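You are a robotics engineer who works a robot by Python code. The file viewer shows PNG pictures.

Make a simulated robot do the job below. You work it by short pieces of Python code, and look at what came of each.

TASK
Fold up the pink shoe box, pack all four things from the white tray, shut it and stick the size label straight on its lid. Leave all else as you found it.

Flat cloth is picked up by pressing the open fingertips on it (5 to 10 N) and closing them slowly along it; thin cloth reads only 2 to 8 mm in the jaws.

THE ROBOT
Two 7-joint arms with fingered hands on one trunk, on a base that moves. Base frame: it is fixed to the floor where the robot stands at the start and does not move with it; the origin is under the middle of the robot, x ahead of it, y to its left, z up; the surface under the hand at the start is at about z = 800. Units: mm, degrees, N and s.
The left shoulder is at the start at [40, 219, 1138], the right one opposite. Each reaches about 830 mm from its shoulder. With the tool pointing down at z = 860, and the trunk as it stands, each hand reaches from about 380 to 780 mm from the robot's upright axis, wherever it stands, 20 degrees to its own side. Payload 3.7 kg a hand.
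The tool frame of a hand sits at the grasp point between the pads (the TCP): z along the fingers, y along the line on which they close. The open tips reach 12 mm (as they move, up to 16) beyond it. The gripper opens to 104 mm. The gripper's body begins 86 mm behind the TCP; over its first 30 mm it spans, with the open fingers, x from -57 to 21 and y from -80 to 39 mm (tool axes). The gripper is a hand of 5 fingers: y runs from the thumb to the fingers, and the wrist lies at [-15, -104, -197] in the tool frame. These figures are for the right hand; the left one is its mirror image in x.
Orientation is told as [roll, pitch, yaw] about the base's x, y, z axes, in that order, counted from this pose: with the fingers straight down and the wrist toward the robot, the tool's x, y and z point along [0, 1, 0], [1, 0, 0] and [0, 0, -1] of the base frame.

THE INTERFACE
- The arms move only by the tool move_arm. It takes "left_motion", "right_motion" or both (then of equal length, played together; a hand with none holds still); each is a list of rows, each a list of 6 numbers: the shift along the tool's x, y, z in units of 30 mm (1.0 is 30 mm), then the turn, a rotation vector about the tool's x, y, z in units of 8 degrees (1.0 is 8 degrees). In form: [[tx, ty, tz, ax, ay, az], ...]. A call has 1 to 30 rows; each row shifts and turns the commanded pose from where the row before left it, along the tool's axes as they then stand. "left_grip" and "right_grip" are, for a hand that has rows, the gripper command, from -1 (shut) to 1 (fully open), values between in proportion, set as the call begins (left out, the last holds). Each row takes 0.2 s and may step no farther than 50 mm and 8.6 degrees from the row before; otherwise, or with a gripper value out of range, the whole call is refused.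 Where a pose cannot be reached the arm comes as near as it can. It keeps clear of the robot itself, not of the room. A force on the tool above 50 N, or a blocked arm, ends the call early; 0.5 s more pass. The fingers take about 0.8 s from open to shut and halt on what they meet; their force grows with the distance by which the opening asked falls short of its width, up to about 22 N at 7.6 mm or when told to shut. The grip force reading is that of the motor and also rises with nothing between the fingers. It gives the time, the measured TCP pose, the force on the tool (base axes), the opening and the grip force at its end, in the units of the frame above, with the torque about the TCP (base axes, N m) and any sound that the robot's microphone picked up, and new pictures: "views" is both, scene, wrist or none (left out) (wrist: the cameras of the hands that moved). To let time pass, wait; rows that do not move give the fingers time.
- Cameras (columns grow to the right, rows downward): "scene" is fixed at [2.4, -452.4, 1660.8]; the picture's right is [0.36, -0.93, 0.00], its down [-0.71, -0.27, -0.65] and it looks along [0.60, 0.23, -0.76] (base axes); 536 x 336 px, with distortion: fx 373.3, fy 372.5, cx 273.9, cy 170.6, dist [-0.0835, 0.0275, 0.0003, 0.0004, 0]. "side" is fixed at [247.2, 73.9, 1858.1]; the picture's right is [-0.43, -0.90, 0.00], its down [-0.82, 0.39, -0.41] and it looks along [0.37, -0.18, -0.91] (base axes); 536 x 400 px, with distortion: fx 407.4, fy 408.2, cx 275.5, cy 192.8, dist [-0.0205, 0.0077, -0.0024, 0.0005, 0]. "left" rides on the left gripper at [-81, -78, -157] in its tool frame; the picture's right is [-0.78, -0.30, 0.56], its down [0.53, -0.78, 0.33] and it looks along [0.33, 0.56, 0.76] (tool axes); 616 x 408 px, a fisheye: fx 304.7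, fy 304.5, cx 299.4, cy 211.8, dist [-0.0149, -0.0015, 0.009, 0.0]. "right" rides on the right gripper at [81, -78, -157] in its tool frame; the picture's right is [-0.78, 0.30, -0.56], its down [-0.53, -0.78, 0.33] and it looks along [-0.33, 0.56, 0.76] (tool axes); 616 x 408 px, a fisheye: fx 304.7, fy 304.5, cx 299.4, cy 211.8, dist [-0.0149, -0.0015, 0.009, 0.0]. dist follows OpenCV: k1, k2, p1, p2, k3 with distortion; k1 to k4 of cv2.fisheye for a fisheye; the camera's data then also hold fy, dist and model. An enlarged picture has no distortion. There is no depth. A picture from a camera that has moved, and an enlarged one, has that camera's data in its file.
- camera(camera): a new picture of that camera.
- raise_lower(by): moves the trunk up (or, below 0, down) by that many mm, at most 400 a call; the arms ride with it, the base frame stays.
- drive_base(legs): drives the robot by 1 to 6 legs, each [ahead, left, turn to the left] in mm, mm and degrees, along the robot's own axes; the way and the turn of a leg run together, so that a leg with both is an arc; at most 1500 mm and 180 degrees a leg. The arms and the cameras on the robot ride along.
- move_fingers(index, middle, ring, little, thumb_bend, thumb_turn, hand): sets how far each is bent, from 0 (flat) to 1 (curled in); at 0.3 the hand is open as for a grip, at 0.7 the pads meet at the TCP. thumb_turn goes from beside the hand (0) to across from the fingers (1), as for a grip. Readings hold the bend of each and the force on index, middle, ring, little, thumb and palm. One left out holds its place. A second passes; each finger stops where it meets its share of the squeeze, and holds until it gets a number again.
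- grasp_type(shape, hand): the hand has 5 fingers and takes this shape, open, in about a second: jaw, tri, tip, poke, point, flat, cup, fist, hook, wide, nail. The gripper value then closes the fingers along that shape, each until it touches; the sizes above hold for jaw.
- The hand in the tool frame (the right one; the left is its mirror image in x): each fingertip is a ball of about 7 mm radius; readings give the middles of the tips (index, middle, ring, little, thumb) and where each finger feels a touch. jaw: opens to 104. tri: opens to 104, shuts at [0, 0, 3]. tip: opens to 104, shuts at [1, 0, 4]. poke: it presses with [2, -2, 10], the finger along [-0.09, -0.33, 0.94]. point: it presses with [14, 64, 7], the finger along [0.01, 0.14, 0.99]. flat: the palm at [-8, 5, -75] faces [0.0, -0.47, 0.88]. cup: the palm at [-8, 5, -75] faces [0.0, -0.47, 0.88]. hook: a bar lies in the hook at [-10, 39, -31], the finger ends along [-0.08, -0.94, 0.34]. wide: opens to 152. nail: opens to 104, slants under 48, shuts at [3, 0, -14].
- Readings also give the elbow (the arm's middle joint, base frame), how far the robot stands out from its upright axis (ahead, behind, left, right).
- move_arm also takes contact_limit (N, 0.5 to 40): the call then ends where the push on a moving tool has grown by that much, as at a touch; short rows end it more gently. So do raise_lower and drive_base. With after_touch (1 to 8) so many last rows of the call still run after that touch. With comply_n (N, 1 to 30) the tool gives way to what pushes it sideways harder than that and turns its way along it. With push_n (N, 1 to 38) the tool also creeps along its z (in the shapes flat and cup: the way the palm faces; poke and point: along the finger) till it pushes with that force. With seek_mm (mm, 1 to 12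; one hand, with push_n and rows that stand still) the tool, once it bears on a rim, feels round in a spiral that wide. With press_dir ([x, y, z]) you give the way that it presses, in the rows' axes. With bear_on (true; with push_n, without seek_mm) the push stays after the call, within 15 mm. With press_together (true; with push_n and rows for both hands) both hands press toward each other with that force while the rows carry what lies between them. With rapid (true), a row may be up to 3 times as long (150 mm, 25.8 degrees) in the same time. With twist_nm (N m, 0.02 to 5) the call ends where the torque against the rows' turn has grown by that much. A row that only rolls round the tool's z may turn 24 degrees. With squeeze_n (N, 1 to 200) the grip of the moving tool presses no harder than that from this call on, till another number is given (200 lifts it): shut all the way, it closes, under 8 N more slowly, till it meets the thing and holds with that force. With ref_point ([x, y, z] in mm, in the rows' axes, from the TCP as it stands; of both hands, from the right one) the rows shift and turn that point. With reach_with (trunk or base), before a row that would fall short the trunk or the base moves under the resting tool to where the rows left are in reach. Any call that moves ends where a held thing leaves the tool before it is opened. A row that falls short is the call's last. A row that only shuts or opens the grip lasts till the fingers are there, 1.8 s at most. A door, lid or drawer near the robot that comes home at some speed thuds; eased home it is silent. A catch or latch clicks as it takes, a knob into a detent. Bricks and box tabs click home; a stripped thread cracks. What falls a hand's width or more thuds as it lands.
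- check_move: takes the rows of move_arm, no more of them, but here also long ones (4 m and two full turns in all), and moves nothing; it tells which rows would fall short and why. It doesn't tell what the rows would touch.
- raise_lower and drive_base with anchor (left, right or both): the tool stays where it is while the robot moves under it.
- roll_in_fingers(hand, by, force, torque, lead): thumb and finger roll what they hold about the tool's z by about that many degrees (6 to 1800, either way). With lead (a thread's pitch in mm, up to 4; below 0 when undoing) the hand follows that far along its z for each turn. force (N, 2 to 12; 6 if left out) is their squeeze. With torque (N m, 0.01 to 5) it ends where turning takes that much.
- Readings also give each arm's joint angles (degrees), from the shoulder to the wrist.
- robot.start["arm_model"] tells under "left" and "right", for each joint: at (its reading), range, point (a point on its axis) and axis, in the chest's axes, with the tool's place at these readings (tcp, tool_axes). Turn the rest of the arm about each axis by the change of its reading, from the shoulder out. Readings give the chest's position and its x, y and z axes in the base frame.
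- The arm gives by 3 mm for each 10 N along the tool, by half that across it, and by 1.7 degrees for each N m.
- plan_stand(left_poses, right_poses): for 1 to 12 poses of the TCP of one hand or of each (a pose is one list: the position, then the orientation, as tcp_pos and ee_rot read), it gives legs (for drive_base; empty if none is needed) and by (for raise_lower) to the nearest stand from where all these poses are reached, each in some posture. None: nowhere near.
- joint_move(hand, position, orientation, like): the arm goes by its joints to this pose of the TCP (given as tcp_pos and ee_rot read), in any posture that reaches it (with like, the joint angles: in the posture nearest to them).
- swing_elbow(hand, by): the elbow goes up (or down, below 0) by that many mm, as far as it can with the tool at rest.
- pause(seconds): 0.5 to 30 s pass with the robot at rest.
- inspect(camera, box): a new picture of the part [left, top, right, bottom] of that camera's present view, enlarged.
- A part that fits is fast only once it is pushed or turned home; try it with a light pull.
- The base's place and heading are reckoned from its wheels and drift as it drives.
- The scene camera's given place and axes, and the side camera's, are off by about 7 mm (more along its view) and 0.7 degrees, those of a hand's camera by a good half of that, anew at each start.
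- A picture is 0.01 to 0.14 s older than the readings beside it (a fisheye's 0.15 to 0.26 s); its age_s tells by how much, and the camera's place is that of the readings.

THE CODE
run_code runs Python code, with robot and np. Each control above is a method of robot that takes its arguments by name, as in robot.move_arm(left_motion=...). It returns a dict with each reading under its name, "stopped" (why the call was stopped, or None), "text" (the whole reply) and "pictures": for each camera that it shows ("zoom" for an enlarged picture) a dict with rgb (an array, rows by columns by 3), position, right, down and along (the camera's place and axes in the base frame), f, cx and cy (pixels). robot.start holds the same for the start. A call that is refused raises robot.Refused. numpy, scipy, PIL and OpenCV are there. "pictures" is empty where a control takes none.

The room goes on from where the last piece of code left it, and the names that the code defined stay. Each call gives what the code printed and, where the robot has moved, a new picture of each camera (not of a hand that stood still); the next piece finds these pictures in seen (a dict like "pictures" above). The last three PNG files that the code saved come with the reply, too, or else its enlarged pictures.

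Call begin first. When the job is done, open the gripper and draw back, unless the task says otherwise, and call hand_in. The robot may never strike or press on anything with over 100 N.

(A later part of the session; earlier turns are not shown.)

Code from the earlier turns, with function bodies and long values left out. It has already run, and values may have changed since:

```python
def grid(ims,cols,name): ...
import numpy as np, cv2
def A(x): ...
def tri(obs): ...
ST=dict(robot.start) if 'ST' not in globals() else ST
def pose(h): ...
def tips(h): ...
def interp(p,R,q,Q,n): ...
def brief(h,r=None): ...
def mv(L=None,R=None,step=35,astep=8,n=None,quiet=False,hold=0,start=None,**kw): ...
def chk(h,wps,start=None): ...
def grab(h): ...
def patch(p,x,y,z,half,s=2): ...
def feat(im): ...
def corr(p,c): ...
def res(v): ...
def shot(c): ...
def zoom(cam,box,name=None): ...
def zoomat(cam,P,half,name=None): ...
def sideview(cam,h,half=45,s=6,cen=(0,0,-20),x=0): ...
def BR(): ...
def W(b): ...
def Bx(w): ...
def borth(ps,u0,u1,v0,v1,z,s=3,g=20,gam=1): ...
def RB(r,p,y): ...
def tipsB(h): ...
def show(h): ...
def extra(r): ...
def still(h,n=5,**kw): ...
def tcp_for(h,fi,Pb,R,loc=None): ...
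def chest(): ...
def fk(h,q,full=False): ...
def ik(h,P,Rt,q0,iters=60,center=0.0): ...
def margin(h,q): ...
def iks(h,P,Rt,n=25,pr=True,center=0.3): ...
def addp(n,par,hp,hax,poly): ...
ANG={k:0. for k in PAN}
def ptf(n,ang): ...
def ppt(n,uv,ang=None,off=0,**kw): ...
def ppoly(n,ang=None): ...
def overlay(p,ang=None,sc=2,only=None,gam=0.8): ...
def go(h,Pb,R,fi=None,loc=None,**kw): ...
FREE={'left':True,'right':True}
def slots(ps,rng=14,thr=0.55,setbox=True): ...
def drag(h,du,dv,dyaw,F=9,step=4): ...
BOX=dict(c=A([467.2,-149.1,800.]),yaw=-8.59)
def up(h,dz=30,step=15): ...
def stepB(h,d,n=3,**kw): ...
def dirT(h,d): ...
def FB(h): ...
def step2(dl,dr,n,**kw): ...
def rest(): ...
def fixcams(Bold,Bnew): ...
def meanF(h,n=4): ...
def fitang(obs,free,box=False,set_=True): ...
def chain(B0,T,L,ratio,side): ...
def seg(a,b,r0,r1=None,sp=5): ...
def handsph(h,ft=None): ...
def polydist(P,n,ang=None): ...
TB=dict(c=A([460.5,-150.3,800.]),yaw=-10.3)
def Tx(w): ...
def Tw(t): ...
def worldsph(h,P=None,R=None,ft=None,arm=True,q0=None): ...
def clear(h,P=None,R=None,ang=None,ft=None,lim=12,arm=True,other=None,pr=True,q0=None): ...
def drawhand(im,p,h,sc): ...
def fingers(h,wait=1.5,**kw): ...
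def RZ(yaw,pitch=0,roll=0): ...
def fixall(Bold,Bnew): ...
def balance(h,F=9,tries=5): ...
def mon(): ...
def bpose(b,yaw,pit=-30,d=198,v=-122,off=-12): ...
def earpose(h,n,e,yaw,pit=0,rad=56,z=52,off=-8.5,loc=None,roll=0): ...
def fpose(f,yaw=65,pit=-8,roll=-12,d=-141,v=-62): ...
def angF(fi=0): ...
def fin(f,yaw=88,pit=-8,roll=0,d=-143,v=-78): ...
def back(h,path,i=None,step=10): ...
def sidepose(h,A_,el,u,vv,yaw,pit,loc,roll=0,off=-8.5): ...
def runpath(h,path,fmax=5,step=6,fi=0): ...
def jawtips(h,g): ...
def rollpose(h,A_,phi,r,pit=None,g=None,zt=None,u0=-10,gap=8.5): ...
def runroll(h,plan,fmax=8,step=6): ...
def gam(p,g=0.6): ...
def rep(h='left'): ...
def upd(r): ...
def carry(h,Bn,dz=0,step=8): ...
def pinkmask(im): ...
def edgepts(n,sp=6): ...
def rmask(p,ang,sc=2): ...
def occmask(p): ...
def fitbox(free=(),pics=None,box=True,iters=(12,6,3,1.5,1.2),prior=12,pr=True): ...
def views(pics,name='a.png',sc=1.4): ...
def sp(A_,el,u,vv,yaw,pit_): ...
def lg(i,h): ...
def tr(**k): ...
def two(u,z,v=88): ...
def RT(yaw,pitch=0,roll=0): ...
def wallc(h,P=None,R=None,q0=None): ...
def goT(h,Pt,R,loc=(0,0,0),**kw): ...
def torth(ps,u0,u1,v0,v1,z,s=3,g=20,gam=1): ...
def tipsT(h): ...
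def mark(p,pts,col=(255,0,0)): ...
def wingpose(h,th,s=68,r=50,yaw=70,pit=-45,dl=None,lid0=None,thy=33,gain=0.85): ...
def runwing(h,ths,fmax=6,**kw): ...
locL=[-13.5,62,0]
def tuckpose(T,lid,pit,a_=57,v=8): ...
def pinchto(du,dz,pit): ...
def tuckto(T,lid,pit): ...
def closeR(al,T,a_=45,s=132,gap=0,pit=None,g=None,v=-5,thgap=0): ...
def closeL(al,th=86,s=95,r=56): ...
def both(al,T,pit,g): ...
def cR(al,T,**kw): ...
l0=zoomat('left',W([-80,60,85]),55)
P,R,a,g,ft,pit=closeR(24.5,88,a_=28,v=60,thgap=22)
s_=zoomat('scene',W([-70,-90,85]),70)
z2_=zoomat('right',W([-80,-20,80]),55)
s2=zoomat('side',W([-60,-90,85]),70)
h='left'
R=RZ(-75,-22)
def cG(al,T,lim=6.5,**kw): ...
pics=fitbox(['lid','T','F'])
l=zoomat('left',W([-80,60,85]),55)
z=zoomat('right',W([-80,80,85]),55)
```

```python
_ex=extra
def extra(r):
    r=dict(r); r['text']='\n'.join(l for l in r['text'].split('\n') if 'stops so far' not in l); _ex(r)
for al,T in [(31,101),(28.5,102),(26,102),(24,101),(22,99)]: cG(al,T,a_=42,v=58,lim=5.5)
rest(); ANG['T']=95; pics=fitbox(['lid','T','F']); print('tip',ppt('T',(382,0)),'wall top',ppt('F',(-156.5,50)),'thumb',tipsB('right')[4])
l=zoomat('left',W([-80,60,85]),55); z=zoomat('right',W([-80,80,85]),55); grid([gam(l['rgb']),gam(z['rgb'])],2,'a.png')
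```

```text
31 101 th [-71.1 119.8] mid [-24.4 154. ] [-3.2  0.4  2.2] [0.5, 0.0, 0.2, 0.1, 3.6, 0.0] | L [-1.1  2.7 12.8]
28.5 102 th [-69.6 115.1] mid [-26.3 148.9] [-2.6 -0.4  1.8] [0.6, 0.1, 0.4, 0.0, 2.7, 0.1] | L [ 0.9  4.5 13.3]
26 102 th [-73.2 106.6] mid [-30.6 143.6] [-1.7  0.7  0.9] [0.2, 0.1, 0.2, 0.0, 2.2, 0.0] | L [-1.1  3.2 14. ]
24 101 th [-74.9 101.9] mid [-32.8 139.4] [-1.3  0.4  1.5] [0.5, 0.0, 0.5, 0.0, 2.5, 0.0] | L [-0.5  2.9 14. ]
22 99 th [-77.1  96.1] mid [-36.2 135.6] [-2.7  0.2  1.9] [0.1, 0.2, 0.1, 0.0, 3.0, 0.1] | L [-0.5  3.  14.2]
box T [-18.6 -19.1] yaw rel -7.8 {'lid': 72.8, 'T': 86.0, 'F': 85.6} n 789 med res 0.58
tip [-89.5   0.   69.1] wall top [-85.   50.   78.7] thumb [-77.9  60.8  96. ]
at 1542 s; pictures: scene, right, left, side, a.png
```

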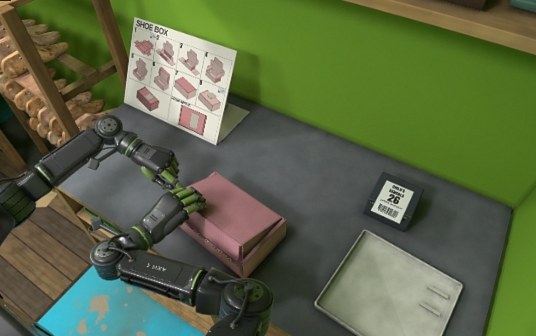

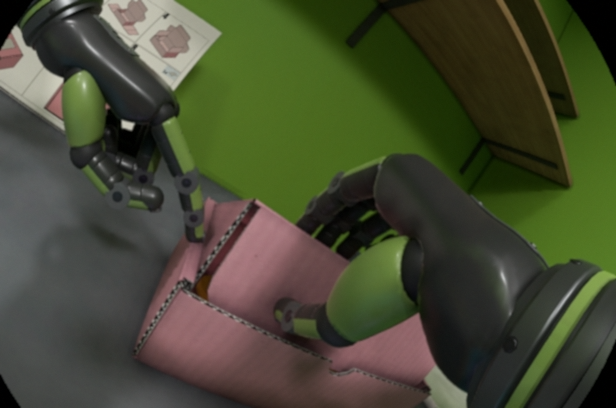

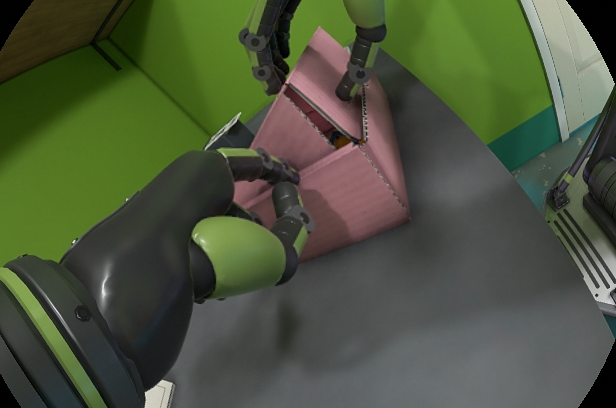

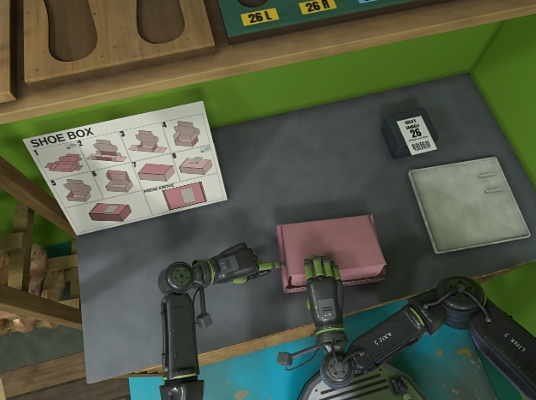

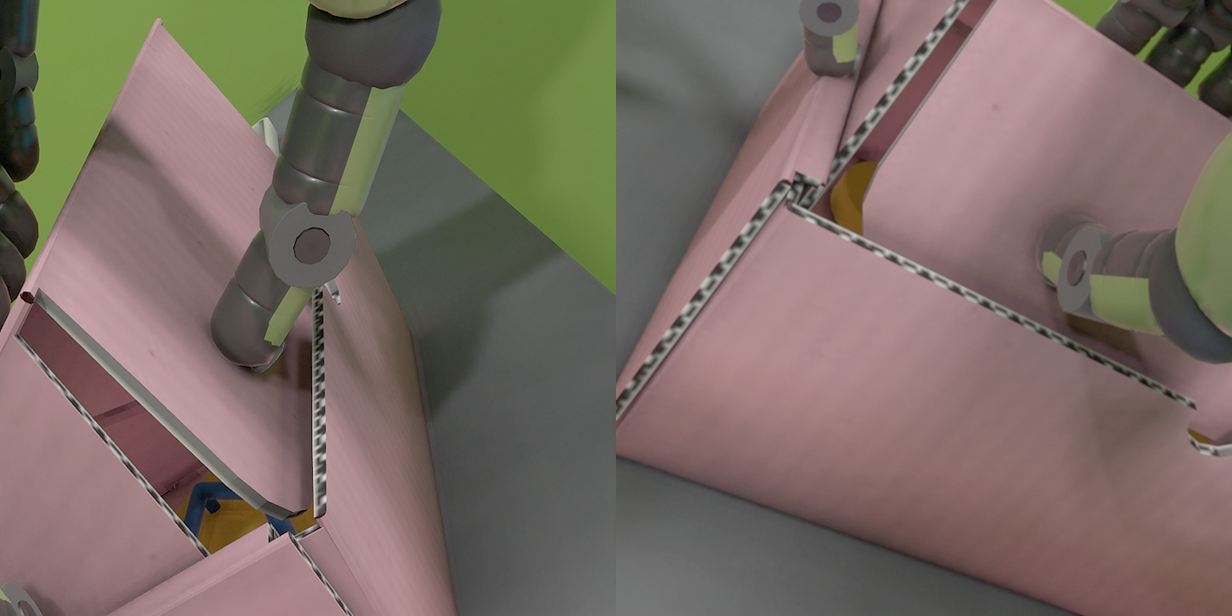

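```python
cG(21,95,a_=36,v=58,thgap=4,lim=6); cG(20,90,a_=25,v=58,thgap=20,lim=6)
def fR(al,s=135,v=47,pit=-15,g=0.35,lim=8,step=3):
    a=dict(ANG); a['lid']=180-al-a['B']; R=RZ(0,pit); ft=jawtips('right',g)
    r=mv(R=(W(ppt('lid',(157+s,v),a,off=-8))-R@ft[1],R),right_grip=g,step=step,astep=3,quiet=True,hold=2); ANG['lid']=a['lid']; f=FB('right')
    print(al,tipsB('right')[1],f,ST['right_finger forces'],'| L',FB('left'))
    return np.linalg.norm(f)>lim
for al in(18,15,12,9,6,4,2,0.5):
    if fR(al): print('GUARD'); break
rest(); l=zoomat('left',W([-50,60,80]),80); z=zoomat('right',W([-60,70,80]),80); s_=zoomat('side',W([0,0,80]),160); grid([gam(l['rgb']),gam(z['rgb']),gam(s_['rgb'])],3,'a.png')
```

```text
21 95 th [-79.  103.2] mid [-34.3 133.1] [-1.   1.2  2. ] [0.8, 0.6, 0.7, 0.1, 1.0, 0.1] | L [-1.   3.3 14.1]
20 90 th [-94.4 117.1] mid [-36.2 129.8] [ 2.  -0.5  1.7] [0.0, 2.4, 0.0, 0.1, 0.1, 0.0] | L [-0.4  3.9 14.2]
18 [-40.3  45.6 129.8] [ 2.1 -0.2  1.6] [0.8, 1.3, 0.0, 0.0, 0.0, 0.0] | L [-0.1  3.8 14.7]
15 [-44.4  47.4 122.2] [0.7 0.5 1.4] [0.1, 2.1, 0.0, 0.1, 0.0, 0.0] | L [-0.2  2.2 14.7]
12 [-45.7  48.3 116.2] [0.7 1.2 1.2] [0.0, 1.5, 0.1, 0.1, 0.0, 0.0] | L [-1.2  2.7 14.6]
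9 [-47.8  46.2 107.9] [-0.7 -0.3  2.5] [0.1, 2.1, 0.0, 0.0, 0.0, 0.0] | L [-1.4  3.3 15.2]
6 [-48.3  45.8  99.4] [ 0.4 -1.1  1.5] [0.2, 1.8, 0.1, 0.0, 0.0, 0.0] | L [ 0.1  1.4 14.2]
4 [-49.5  47.7  97. ] [ 0.7 -0.1  1.8] [0.0, 1.6, 0.1, 0.1, 0.0, 0.0] | L [-0.4  2.4 15.2]
2 [-52.5  48.6  90.9] [1.8 0.9 0.4] [0.0, 1.5, 0.0, 0.1, 0.1, 0.1] | L [-0.4  2.  13.8]
0.5 [-50.8  47.2  88. ] [-0.1 -1.2  0.1] [0.0, 0.6, 0.1, 0.1, 0.1, 0.0] | L [-1.1  4.6 15.2]
at 1557 s; pictures: scene, right, side, a.png
```

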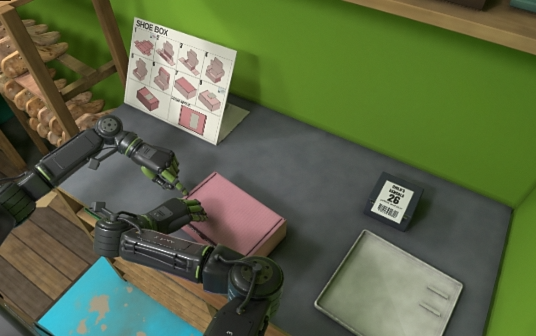

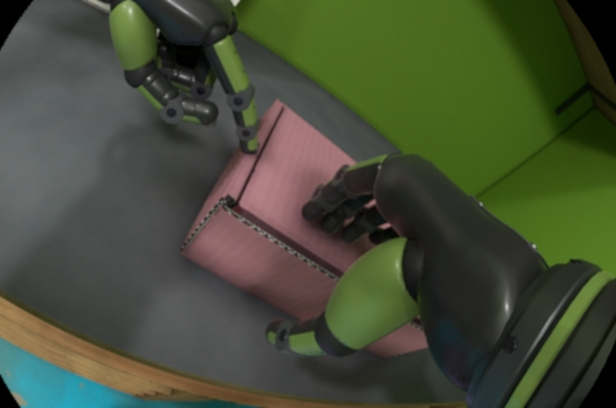

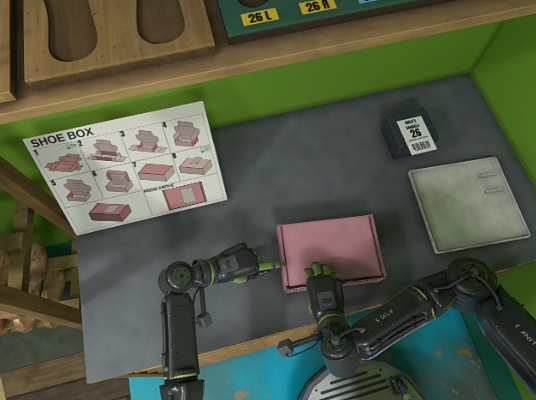

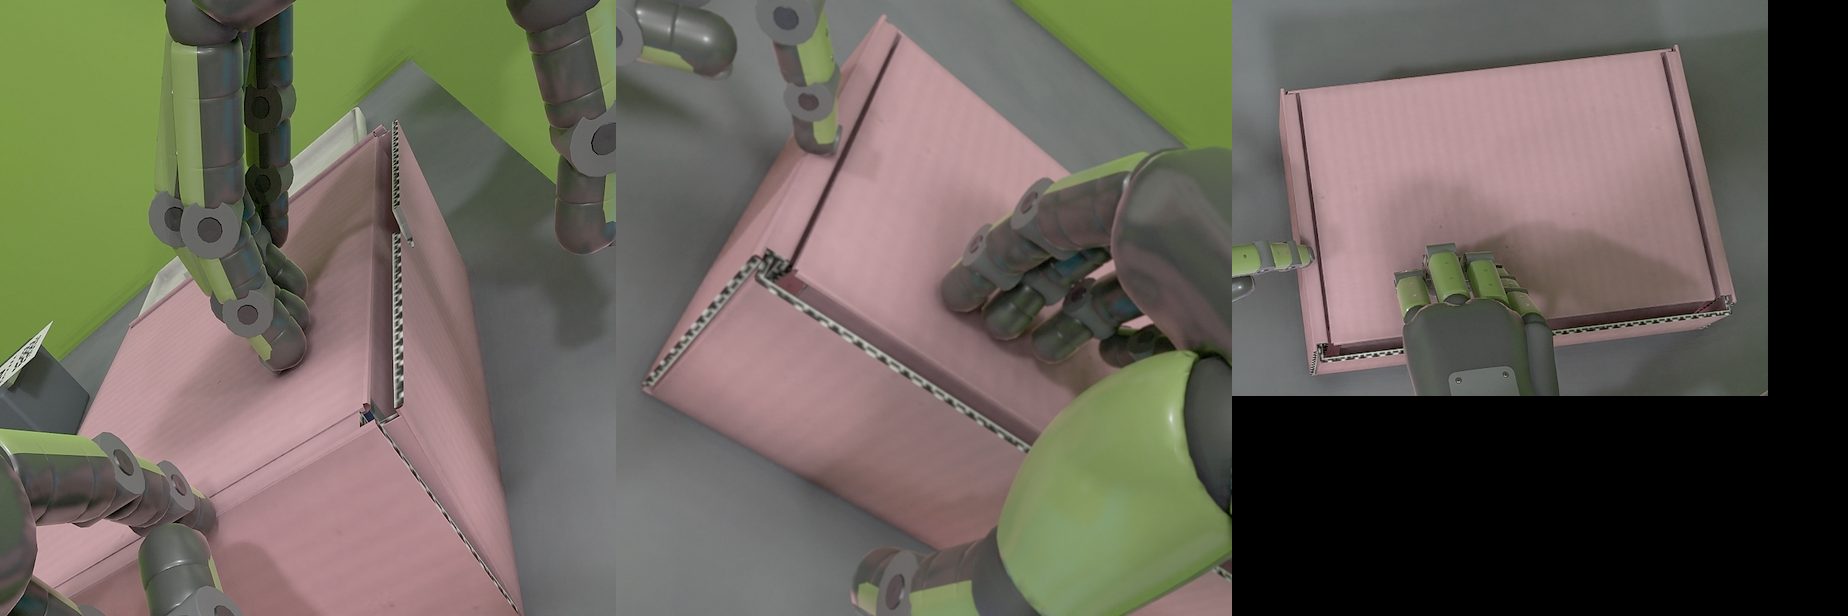

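```python
fR(-0.7,lim=6); still('right',5); FREE['right']=True
P,R=pose('right'); mv(R=(P+A([0,0,25]),R),step=4,quiet=True); go('right',[-70,-170,190],RZ(20,-15),step=20)
FREE['left']=True; up('left',20); go('left',[-20,230,150],RZ(-70,-35),loc=locL,step=15)
upd(robot.pause(seconds=10)); rest()
l=zoomat('left',W([-20,60,80]),110); z=zoomat('right',W([-20,-40,80]),130); s_=zoomat('scene',W([0,0,60]),170); s2=zoomat('side',W([0,0,60]),170)
grid([gam(l['rgb']),gam(z['rgb']),gam(s_['rgb']),gam(s2['rgb'])],2,'a.png')
```

```text
-0.7 [-49.2  47.5  87. ] [ 0.9 -0.1  0.4] [0.0, 1.5, 0.0, 0.1, 0.0, 0.0] | L [-1.   3.8 13.4]
at 1579 s; pictures: scene, right, left, side, a.png
```

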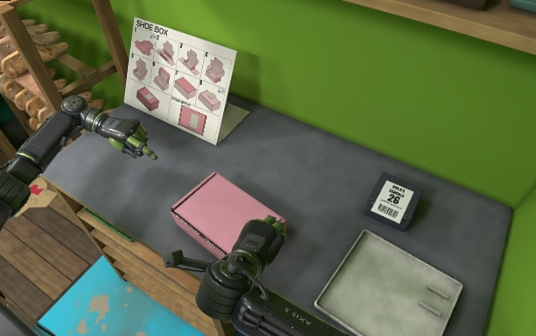

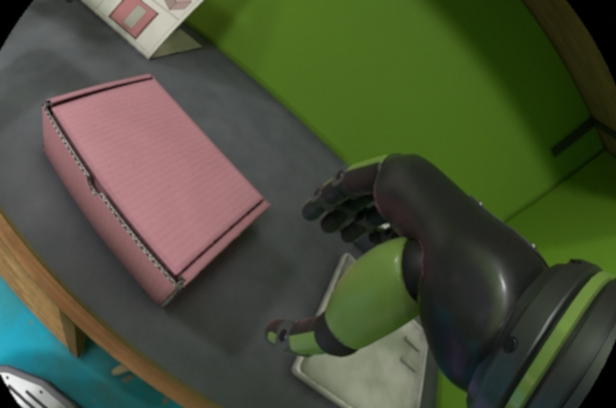

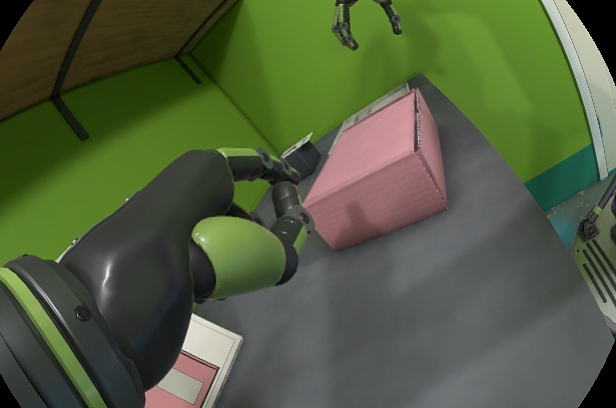

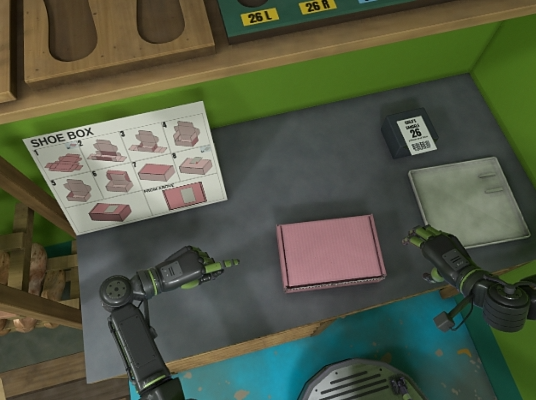

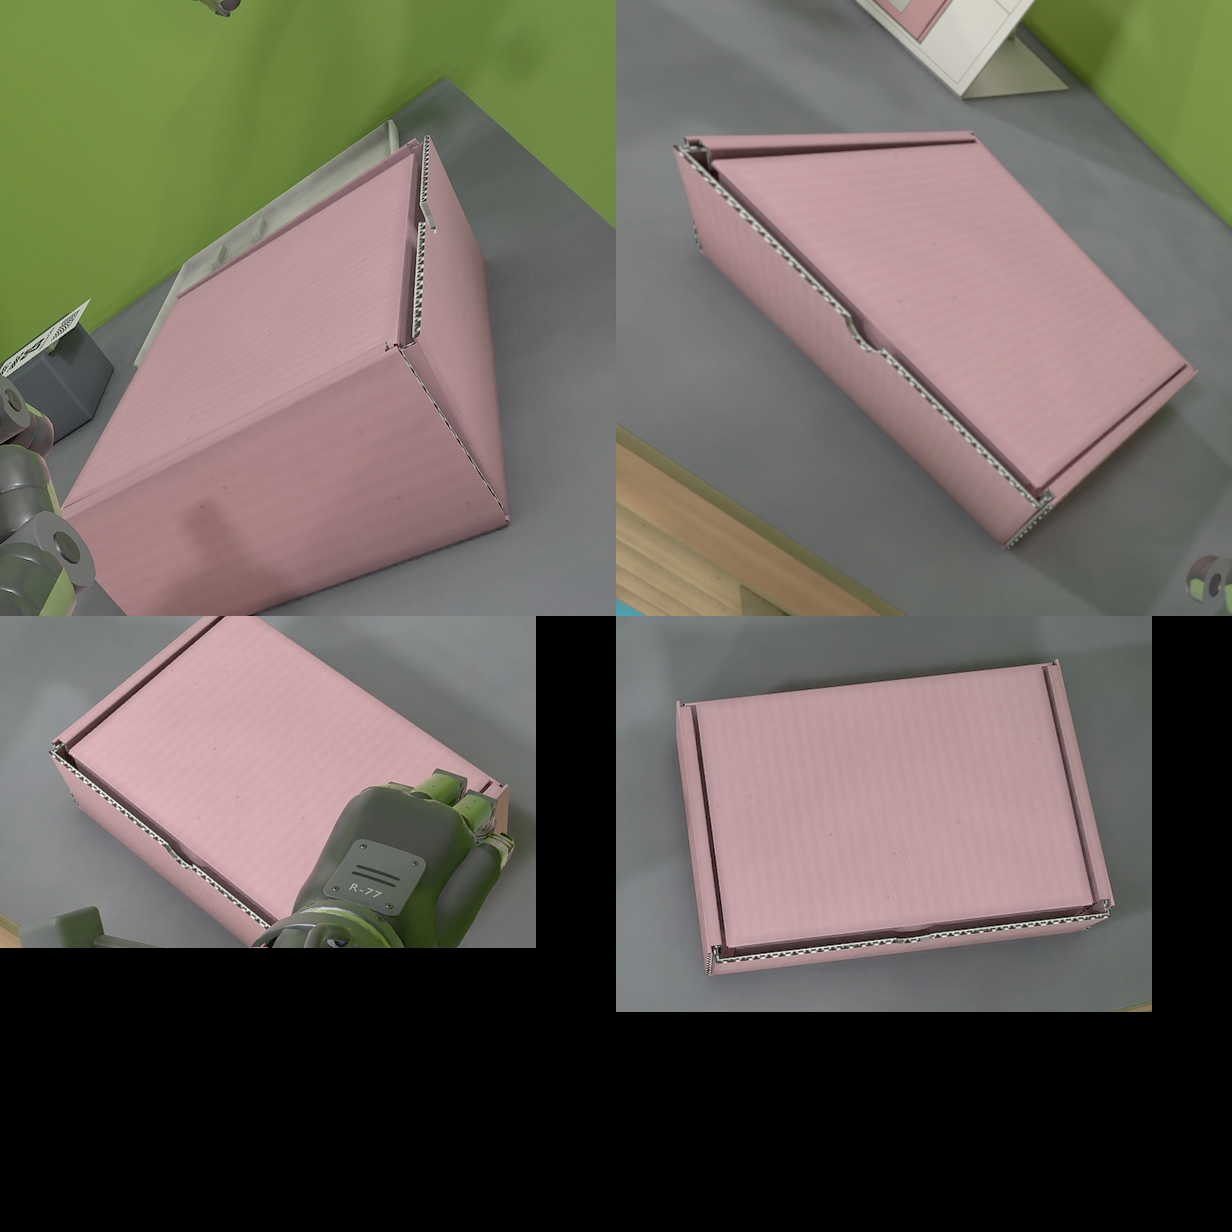

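```python
ANG['lid']=180-ANG['B']+0.8; ANG['T']=85
h='right'; LV=[]
for Pt,R in [([150,-450,130],RT(0,-10)),([130,-330,150],RT(-10,-15)),([90,-430,75],RT(10,-45))]:
    print(wallc(h,Tw(Pt),R)); mv(R=(Tw(Pt),R),step=22,quiet=True,right_grip=0.6); rest(); LV.append(zoomat('right',Tw([245,-350,65]),85))
LV.append(zoomat('left',Tw([245,-350,55]),90)); LV.append(zoomat('side',Tw([245,-350,60]),100)); LV.append(zoomat('scene',Tw([245,-350,60]),100))
grid([gam(p['rgb']) for p in LV],3,'a.png')
```

```text
wall elbow 93 elbow 93 e=0.000 m=63
wall elbow 116 elbow 116 e=0.000 m=48
wall elbow 55 elbow 55 e=0.000 m=55
at 1589 s; pictures: scene, right, side, a.png
```

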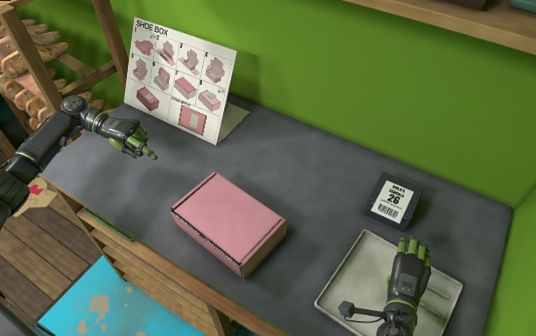

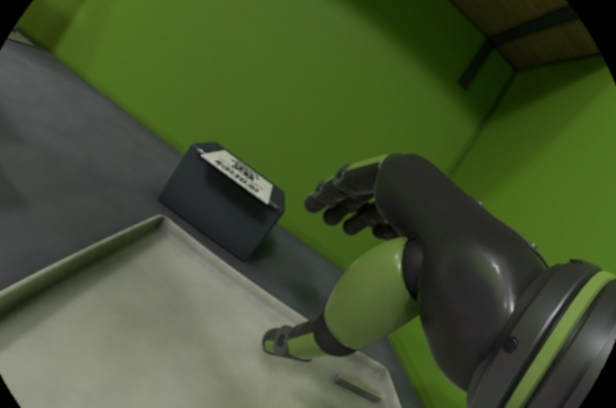

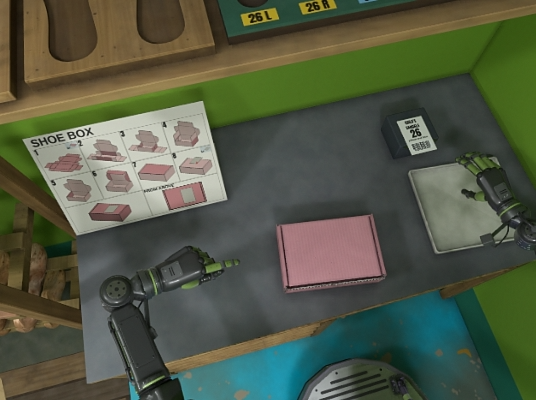

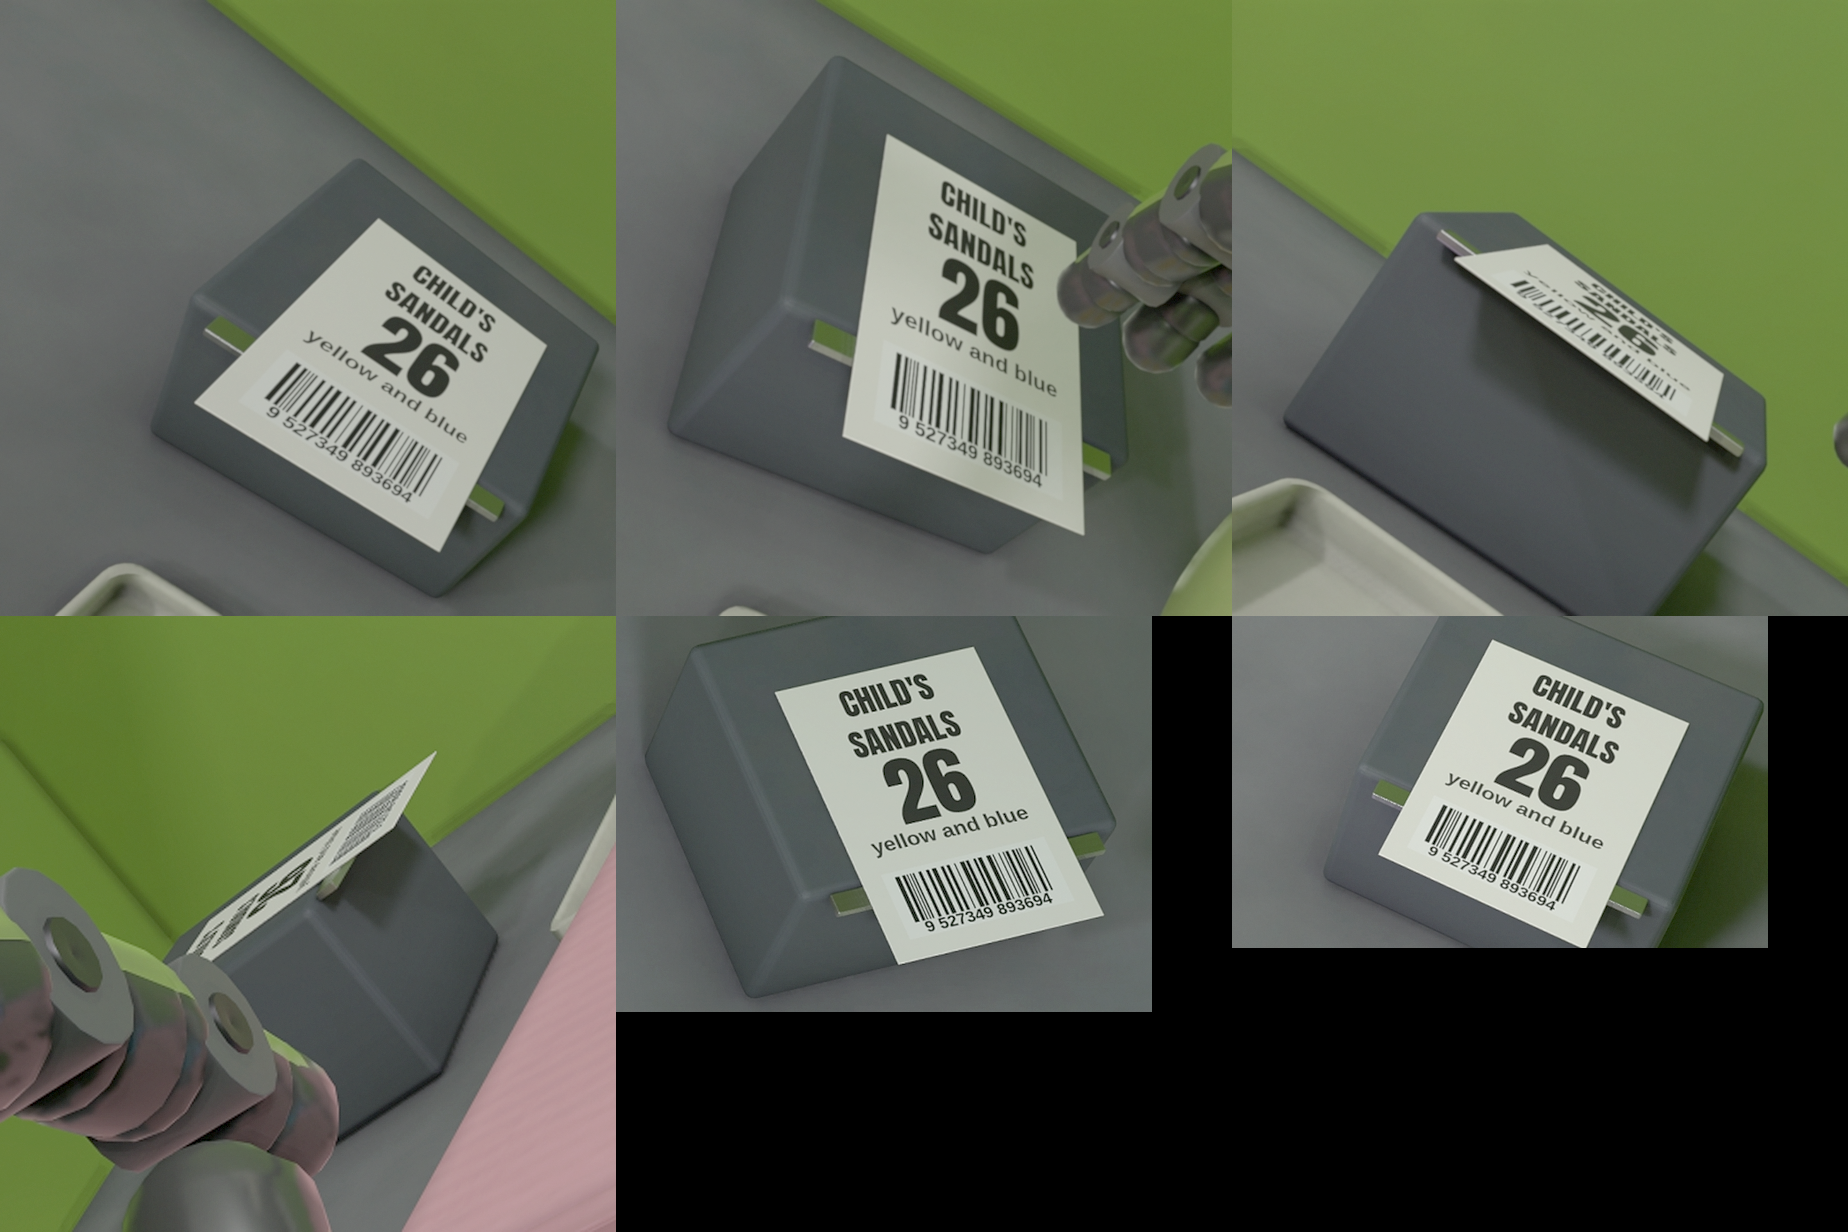

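```python
import inspect as _insp
C={'FL':[(0,(379,219)),(1,(272,135)),(2,(315,245)),(4,(159,76))],
   'FR':[(0,(547,346)),(1,(460,241)),(2,(492,374)),(4,(357,31))],
   'NL':[(0,(195,403)),(1,(227,437)),(2,(223,257)),(3,(436,135)),(4,(282,348))],
   'NR':[(0,(440,552)),(1,(468,535)),(2,(476,442)),(4,(488,299))]}
LC={}
for k,v in C.items():
    r=tri([(LV[i],uv) for i,uv in v])
    print(k,r)
    P=r[0] if isinstance(r,tuple) else r
    LC[k]=Tx(P); print('   Tx',np.round(LC[k],1))
grid([LV[i]['rgb'] for i in range(6)],3,'lv.png')
```

```text
FL (array([ 695.3, -521.1,  874.6]), array([1. , 1.1, 0.6, 1. ]))
   Tx [ 295.5 -323.1   74.6]
FR (array([ 681.4, -595. ,  874.9]), array([1. , 1.5, 0.5, 1.3]))
   Tx [ 295.5 -398.3   74.9]
NL (array([ 573.7, -499.1,  881.4]), array([ 5.6,  6.6,  4.8, 15.2,  7.7]))
   Tx [ 171.9 -323.9   81.4]
NR (array([ 570.5, -575.1,  874. ]), array([1.2, 1.2, 0.2, 1.4]))
   Tx [ 182.8 -399.2   74. ]
at 1589 s; pictures: lv.png
```

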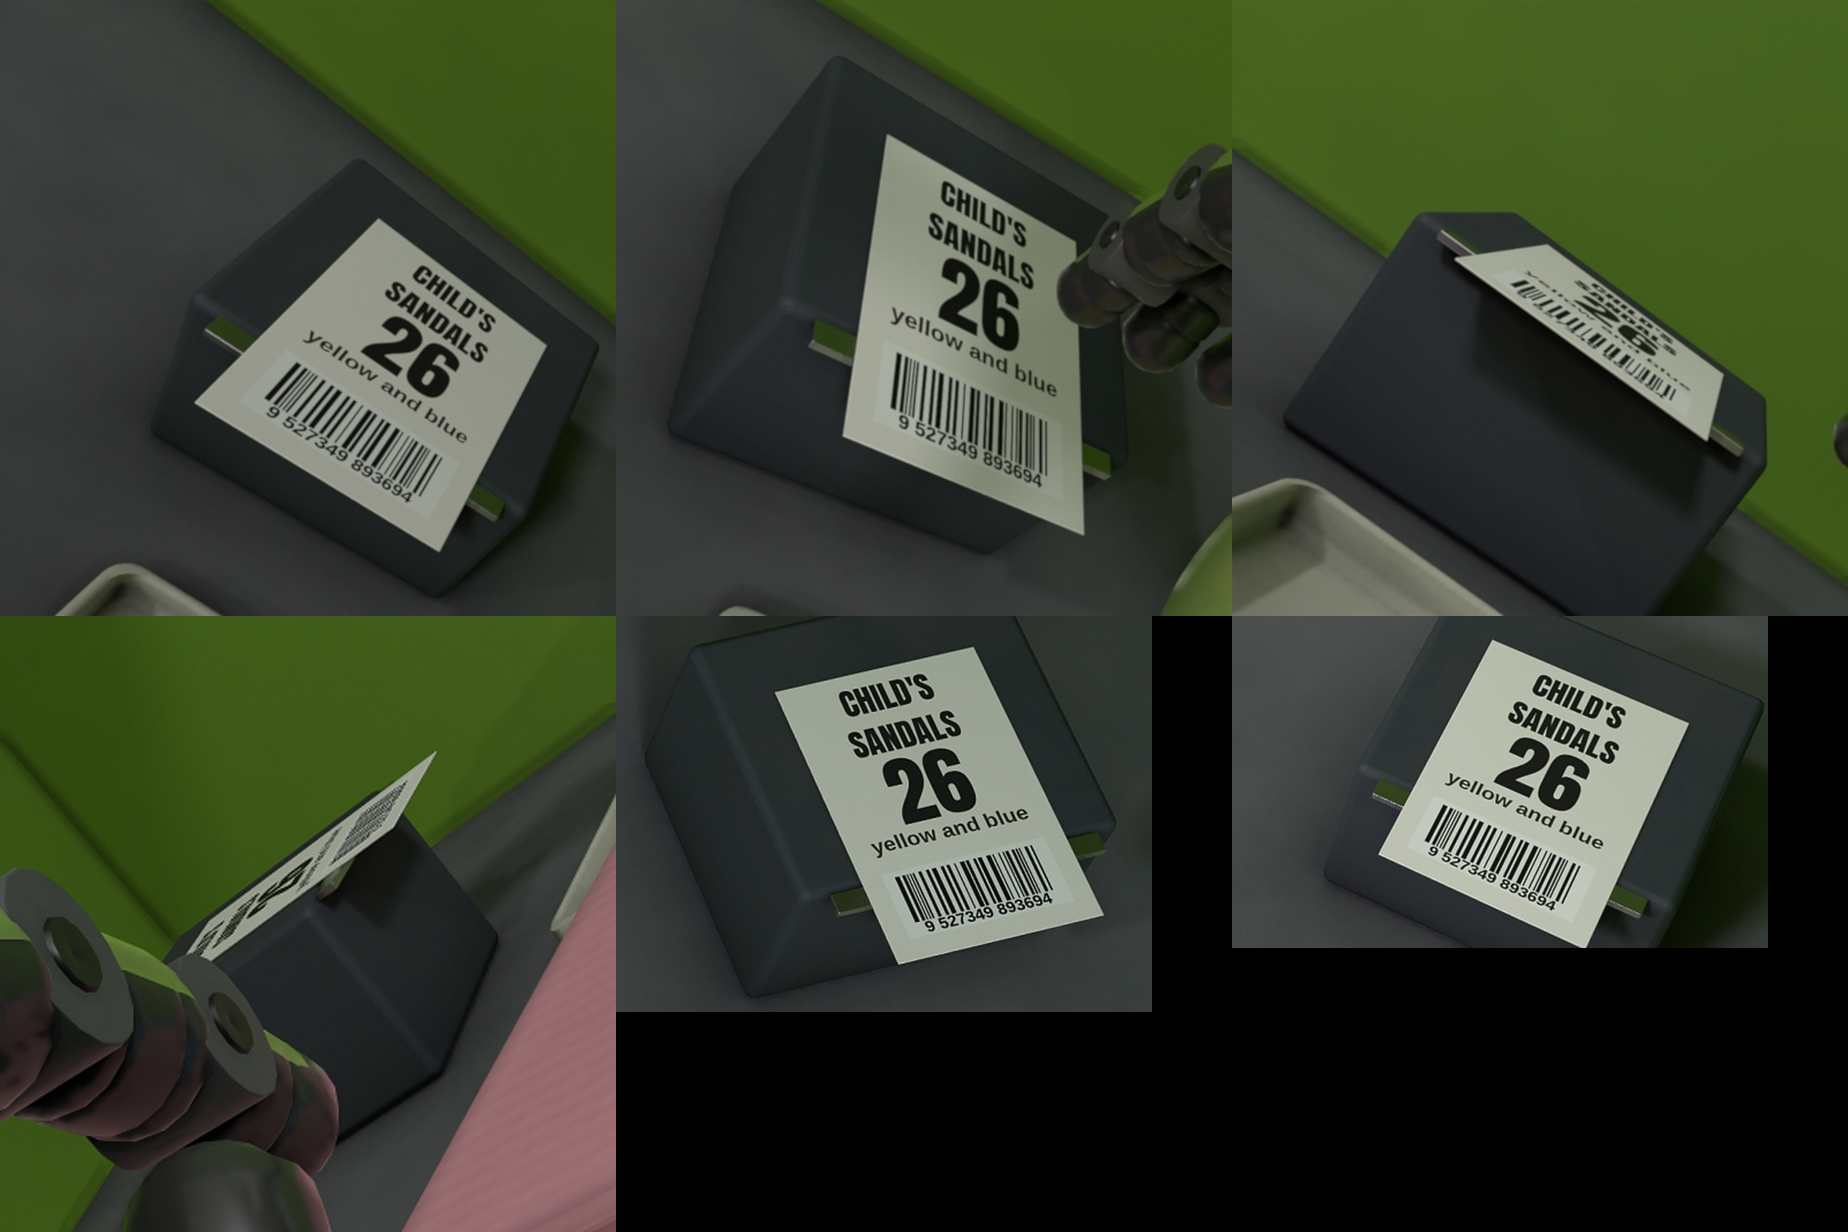

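```python
def T3(obs):
    P,res=tri([(LV[i],uv) for i,uv in obs]); return np.round(Tx(P),1),res
print('NL',T3([(0,(195,403)),(1,(227,437)),(2,(223,257)),(4,(282,348))]))
print('NR',T3([(0,(440,552)),(1,(468,535)),(2,(476,442)),(3,(436,135)),(4,(488,299))]))
print('barL top front',T3([(0,(205,330)),(1,(194,342)),(2,(206,235)),(4,(221,297))]))
print('barR top front',T3([(0,(497,517)),(1,(493,475)),(2,(509,450)),(4,(490,233))]))
print('block top NL',T3([(0,(193,298)),(1,(170,303)),(4,(190,283))]))
print('block bot NL',T3([(0,(152,430)),(1,(52,428)),(2,(52,420)),(4,(133,380))]))
print('block bot NR',T3([(0,(437,597)),(1,(372,553)),(3,(497,325))]))
print('block top FL',T3([(0,(359,158)),(1,(220,56)),(4,(76,33))]))
print('BOX',BOX,'TB',TB)
for g in [1,0.6,0,-0.5,-0.8,-1]:
    print(g,np.round(jawtips('right',g),1).tolist())
print(np.round(RT(0,-90),2)); print(np.round(RT(0,-45),2))
print({k:ST[k] for k in ST if k not in('pictures','text')})
```

```text
NL (array([ 182.3, -323.4,   74.4]), array([1.2, 1.1, 0.4, 0.6]))
NR (array([ 183.8, -399.6,   72.7]), array([1.1, 0.6, 1.2, 1.4, 2. ]))
barL top front (array([ 207.4, -311.6,   71.9]), array([1. , 1. , 0.3, 0.9]))
barR top front (array([ 207.2, -410.4,   73.1]), array([1.3, 1.4, 0.9, 1.8]))
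block top NL (array([ 215.3, -303.3,   72.3]), array([0.7, 1.1, 0.9]))
block bot NL (array([ 216.4, -302.9,    1.2]), array([1.1, 1.3, 0.2, 0.9]))
block bot NR (array([ 220.2, -420.7,   -4.1]), array([0.9, 0.6, 0.3]))
block top FL (array([ 321.7, -302.7,   72.1]), array([1. , 1.5, 0.8]))
BOX {'c': array([ 442.4, -164.5,  800. ]), 'yaw': np.float64(-18.38259424878776)} TB {'c': array([ 464.2, -149.2,  800. ]), 'yaw': np.float64(-10.586293687145885)}
1 [[5.4, 59.2, 3.6], [-11.1, 59.2, 4.0], [-28.0, 60.4, 0.3], [-42.0, 61.2, -12.5], [0.0, -60.3, 3.0]]
0.6 [[5.4, 48.7, 3.6], [-11.1, 48.7, 4.0], [-28.0, 49.9, 0.3], [-42.0, 50.7, -12.5], [0.0, -49.8, 3.0]]
0 [[5.4, 32.9, 3.6], [-11.1, 32.9, 4.0], [-28.0, 34.1, 0.3], [-42.0, 34.9, -12.5], [0.0, -34.0, 3.0]]
-0.5 [[5.4, 19.8, 3.6], [-11.1, 19.8, 4.0], [-28.0, 21.0, 0.3], [-42.0, 21.8, -12.5], [0.0, -20.8, 3.0]]
-0.8 [[5.4, 11.9, 3.6], [-11.1, 11.9, 4.0], [-28.0, 13.1, 0.3], [-42.0, 13.9, -12.5], [0.0, -13.0, 3.0]]
-1 [[5.4, 6.6, 3.6], [-11.1, 6.6, 4.0], [-28.0, 7.8, 0.3], [-42.0, 8.6, -12.5], [0.0, -7.7, 3.0]]
[[ 0.2  0.   1. ]
 [ 1.  -0.  -0.2]
 [ 0.   1.  -0. ]]
[[ 0.2  0.7  0.7]
 [ 1.  -0.1 -0.1]
 [ 0.   0.7 -0.7]]
{'stopped': None, 'clock': 1589.1, 'left_tcp_pos': [506.7, 110.6, 912.7], 'left_ee_rot': [0.0, -35.0, -88.6], 'left_force': [0.8, 0.2, -0.2], 'left_torque': [0.0, 0.01, -0.01], 'left_opening': 95.8, 'left_gripper_force': 0.1, 'left_shape': 'point', 'left_bend': [0.29, 1.0, 1.0, 1.0, 0.98, 0.87], 'left_finger forces': [0.0, 0.0, 0.0, 0.0, 0.0, 0.0], 'left_fingertips': [[-14.3, 62.4, -0.3], [9.3, -7.2, -56.6], [24.6, -9.2, -63.3], [37.7, -9.5, -66.9], [-18.0, 31.0, -26.7]], 'left_joint angles': [53.6, 46.8, -33.2, 45.7, 125.5, -93.3, -89.4], 'left_elbow': [223.2, 271.6, 1019.6], 'right_tcp_pos': [473.6, -590.2, 877.1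], 'right_ee_rot': [0.0, -44.6, -0.9], 'right_force': [0.3, 0.5, -0.4], 'right_torque': [-0.01, -0.02, 0.02], 'right_opening': 82.0, 'right_gripper_force': 0.0, 'right_shape': 'jaw', 'right_bend': [0.38, 0.38, 0.38, 0.38, 0.4, 0.99], 'right_finger forces': [0.0, 0.0, 0.1, 0.0, 0.0, 0.0], 'right_fingertips': [[6.2, 49.1, 3.8], [-11.2, 49.0, 3.5], [-27.9, 48.9, 1.3], [-42.5, 48.4, -14.7], [-0.3, -48.9, 3.7]], 'right_joint angles': [32.6, 62.3, -48.4, 89.3, -39.6, -11.8, 108.2], 'right_elbow': [-26.1, -634.9, 1013.0], 'trunk travel left (down, up)': [-378.0, 93.0], 'robot x, y, heading': [-76.0, -127.2, -9.4], 'stands out': [671.0, 358.0, 581.0, 564.0], 'chest position': [-75.8, -126.9, 1139.0], 'chest axes': [[0.9859, -0.167, -0.0019], [0.167, 0.986, 0.0], [0.0019, -0.0003, 1.0]], 'arm_model': {'left': {'at': [108.6, 4.39, -75.3, 112.32, 77.31, -108.63, 103.47], 'range': [[-66.0, 170.0], [-23.0, 147.0], [-147.0, 147.0], [2.0, 144.0], [-164.0, 164.0], [-115.0, 115.0], [-172.0, 172.0]], 'point': [[39.1, 153.1, 0.3], [39.1, 221.6, 0.1], [129.0, 229.0, 30.5], [338.6, 226.8, 106.5], [321.4, 134.6, 126.2], [247.9, -48.7, 151.1], [281.0, -48.9, 107.2]], 'axis': [[0.0, -1.0, 0.0022], [-0.3197, 0.0021, 0.9475], [-0.9447, -0.0772, -0.3186], [0.3276, -0.255, -0.9097], [0.369, 0.921, -0.1253], [-0.7765, 0.2314, -0.5861], [-0.6019, 0.0028, 0.7986]], 'slides': [False, False, False, False, False, False, False], 'tcp': [352.4, -64.4, -46.1], 'tool_axes': [[0.0004, 1.0, -0.0033], [1.0, -0.0004, 0.0001], [0.0001, -0.0033, -1.0]]}, 'right': {'at': [-9.13, 64.72, 53.11, 136.17, 80.65, -105.16, 25.44], 'range': [[-66.0, 170.0], [-23.0, 147.0], [-147.0, 147.0], [2.0, 144.0], [-164.0, 164.0], [-115.0, 115.0], [-172.0, 172.0]], 'point': [[39.1, -148.2, 0.9], [39.1, -216.7, 1.1], [32.7, -302.8, -38.9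], [31.9, -510.6, -119.7], [91.5, -488.9, -47.9], [198.7, -405.8, 97.9], [231.8, -406.0, 54.0]], 'axis': [[0.0, -1.0, 0.0022], [-0.9874, 0.0003, 0.1579], [-0.0675, -0.9051, -0.4198], [-0.7041, -0.2549, 0.6628], [0.5382, 0.4173, 0.7322], [0.3428, -0.9021, 0.2622], [0.6024, -0.0031, -0.7982]], 'slides': [False, False, False, False, False, False, False], 'tcp': [303.3, -391.6, -99.3], 'tool_axes': [[0.0002, 1.0, -0.0038], [1.0, -0.0002, 0.0008], [0.0008, -0.0038, -1.0]]}}, "left joints allow a turn about the tool's z of": [20.0, -240.0], "right joints allow a turn about the tool's z of": [260.0, -280.0], 'left_mean force': [-0.31, 0.08, -0.03], 'right_mean force': [0.27, 0.0, 0.28], 'taken': '', 'right hand out of reach, approached as far as the arm can': 'row 5 (row 5: the arm is stretched; short by 8.0 mm and 0.0 degrees)', 'left_touch': [[-17.3, 65.5, 4.6], None, None, None, None], 'stopped in row 12 (left hand)': "the force on the tool changed by as much as was asked; the commanded pose now lies on the row's line, as far along as the tool got", 'left_still pressing with': 14, 'stopped in row 3 (left hand)': 'the held thing left the tool; the commanded pose is now the measured one', 'stopped in row 11 (right hand)': "the force on the tool changed by as much as was asked; the commanded pose now lies on the row's line, as far along as the tool got", 'right_touch': [None, [-8.8, 41.0, 12.0], None, None, None], 'stopped in row 6 (left hand)': "the force on the tool changed by as much as was asked; the commanded pose now lies on the row's line, as far along as the tool got", 'right_still pressing with': 14, 'stopped in row 2 (right hand)': 'the held thing left the tool; the commanded pose is now the measured one', 'heard': 'click, click', 'stopped in row 8 (right hand)': "the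 force on the tool changed by as much as was asked; the commanded pose now lies on the row's line, as far along as the tool got", 'stopped in row 3 (right hand)': 'the force on the tool passed its limit at 51 N (the readings are from after the stop); the commanded pose is now the measured one', 'stopped in row 7 (left hand)': "the force on the tool changed by as much as was asked; the commanded pose now lies on the row's line, as far along as the tool got", 'stopped in row 5 (right hand)': "the force on the tool changed by as much as was asked; the commanded pose now lies on the row's line, as far along as the tool got", 'stopped in row 6 (right hand)': "the force on the tool changed by as much as was asked; the commanded pose now lies on the row's line, as far along as the tool got", 'stopped in row 7 (right hand)': "the force on the tool changed by as much as was asked; the commanded pose now lies on the row's line, as far along as the tool got", 'stopped in row 13 (left hand)': "the force on the tool changed by as much as was asked; the commanded pose now lies on the row's line, as far along as the tool got", 'stopped in row 14 (right hand)': "the force on the tool changed by as much as was asked; the commanded pose now lies on the row's line, as far along as the tool got", 'left hand out of reach, approached as far as the arm can': 'row 3 (row 3: the arm is stretched; short by 6.0 mm and 2.0 degrees)', 'stopped in row 9 (left hand)': "the force on the tool changed by as much as was asked; the commanded pose now lies on the row's line, as far along as the tool got", 'stopped in row 8 (left hand)': "the force on the tool changed by as much as was asked; the commanded pose now lies on the row's line, as far along as the tool got", 'stops so far': '1, the hardest at 51 N'}
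at 1589 s; pictures: none, as the robot has not moved
```

```python
from scipy.spatial.transform import Rotation as _Rot
def Rax(ax,deg): 
    ax=np.array(ax,float); return _Rot.from_rotvec(ax/np.linalg.norm(ax)*np.radians(deg)).as_matrix()
WR=np.array([-15,-104,-197.]); FA=np.array([0,0.6024,0.7982])
def RBt(yaw,t=0,roll=0): return RT(yaw,-90+t)@Rax([0,0,1],180+roll)
def RBb(yaw,t=0,roll=0): return RZ(yaw,-90+t)@Rax([0,0,1],180+roll)
goT('right',(40,-360,200),RT(0,-45))
P,R=pose('right'); print(Tx(P),Tx(P+R@WR),ST['right_joint angles'],wallc('right'))
w0=P+R@WR
for sg in (1,-1):
    wps=[]
    for k in range(1,7):
        a=k/6
        Rk=RT(0,-45+29*a)@Rax(FA,sg*180*a)
        wk=w0*(1-a)+Tw((-110,-340,270))*a
        wps.append((wk-Rk@WR,Rk))
    print(sg,np.round(wps[-1][1],2).tolist(),np.round(RBt(0),2).tolist(),[np.round(Tx(p)).tolist() for p,_ in wps])
    wps.append((Tw((193,-361,74)),RBt(0)))
    print(chk('right',wps))
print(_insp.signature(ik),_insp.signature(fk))
```

```text
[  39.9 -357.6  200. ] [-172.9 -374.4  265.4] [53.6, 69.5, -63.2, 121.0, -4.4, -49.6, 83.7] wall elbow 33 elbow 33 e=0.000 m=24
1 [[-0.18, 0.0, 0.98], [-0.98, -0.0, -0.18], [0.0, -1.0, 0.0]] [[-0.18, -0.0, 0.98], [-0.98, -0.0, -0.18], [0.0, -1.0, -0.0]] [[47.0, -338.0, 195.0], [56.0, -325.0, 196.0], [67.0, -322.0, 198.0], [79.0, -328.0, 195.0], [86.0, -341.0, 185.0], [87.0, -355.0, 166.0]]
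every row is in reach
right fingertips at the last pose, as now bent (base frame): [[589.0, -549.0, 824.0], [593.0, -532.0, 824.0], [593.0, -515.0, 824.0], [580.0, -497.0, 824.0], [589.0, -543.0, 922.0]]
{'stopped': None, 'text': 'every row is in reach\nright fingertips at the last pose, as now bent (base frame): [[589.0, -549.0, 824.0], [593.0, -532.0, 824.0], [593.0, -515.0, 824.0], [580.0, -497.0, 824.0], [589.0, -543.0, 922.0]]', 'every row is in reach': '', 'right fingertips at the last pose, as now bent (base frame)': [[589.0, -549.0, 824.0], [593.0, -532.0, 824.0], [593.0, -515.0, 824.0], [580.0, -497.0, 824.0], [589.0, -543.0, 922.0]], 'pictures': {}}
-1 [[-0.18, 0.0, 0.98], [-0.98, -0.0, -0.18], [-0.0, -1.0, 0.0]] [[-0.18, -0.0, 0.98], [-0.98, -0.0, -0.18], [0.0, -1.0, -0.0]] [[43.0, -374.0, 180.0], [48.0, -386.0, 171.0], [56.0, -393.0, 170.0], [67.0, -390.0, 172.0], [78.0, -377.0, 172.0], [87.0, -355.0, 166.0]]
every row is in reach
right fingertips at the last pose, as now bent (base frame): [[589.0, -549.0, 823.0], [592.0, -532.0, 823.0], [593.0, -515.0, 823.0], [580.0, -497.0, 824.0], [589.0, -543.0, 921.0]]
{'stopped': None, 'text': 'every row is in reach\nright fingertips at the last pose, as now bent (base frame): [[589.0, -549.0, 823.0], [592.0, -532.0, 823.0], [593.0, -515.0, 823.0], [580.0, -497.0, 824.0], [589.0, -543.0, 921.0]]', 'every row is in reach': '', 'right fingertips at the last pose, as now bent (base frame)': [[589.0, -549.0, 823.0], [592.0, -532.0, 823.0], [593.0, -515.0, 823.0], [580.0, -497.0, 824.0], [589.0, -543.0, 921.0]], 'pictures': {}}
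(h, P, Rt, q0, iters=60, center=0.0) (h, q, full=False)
at 1591 s; pictures: scene, right, side
```

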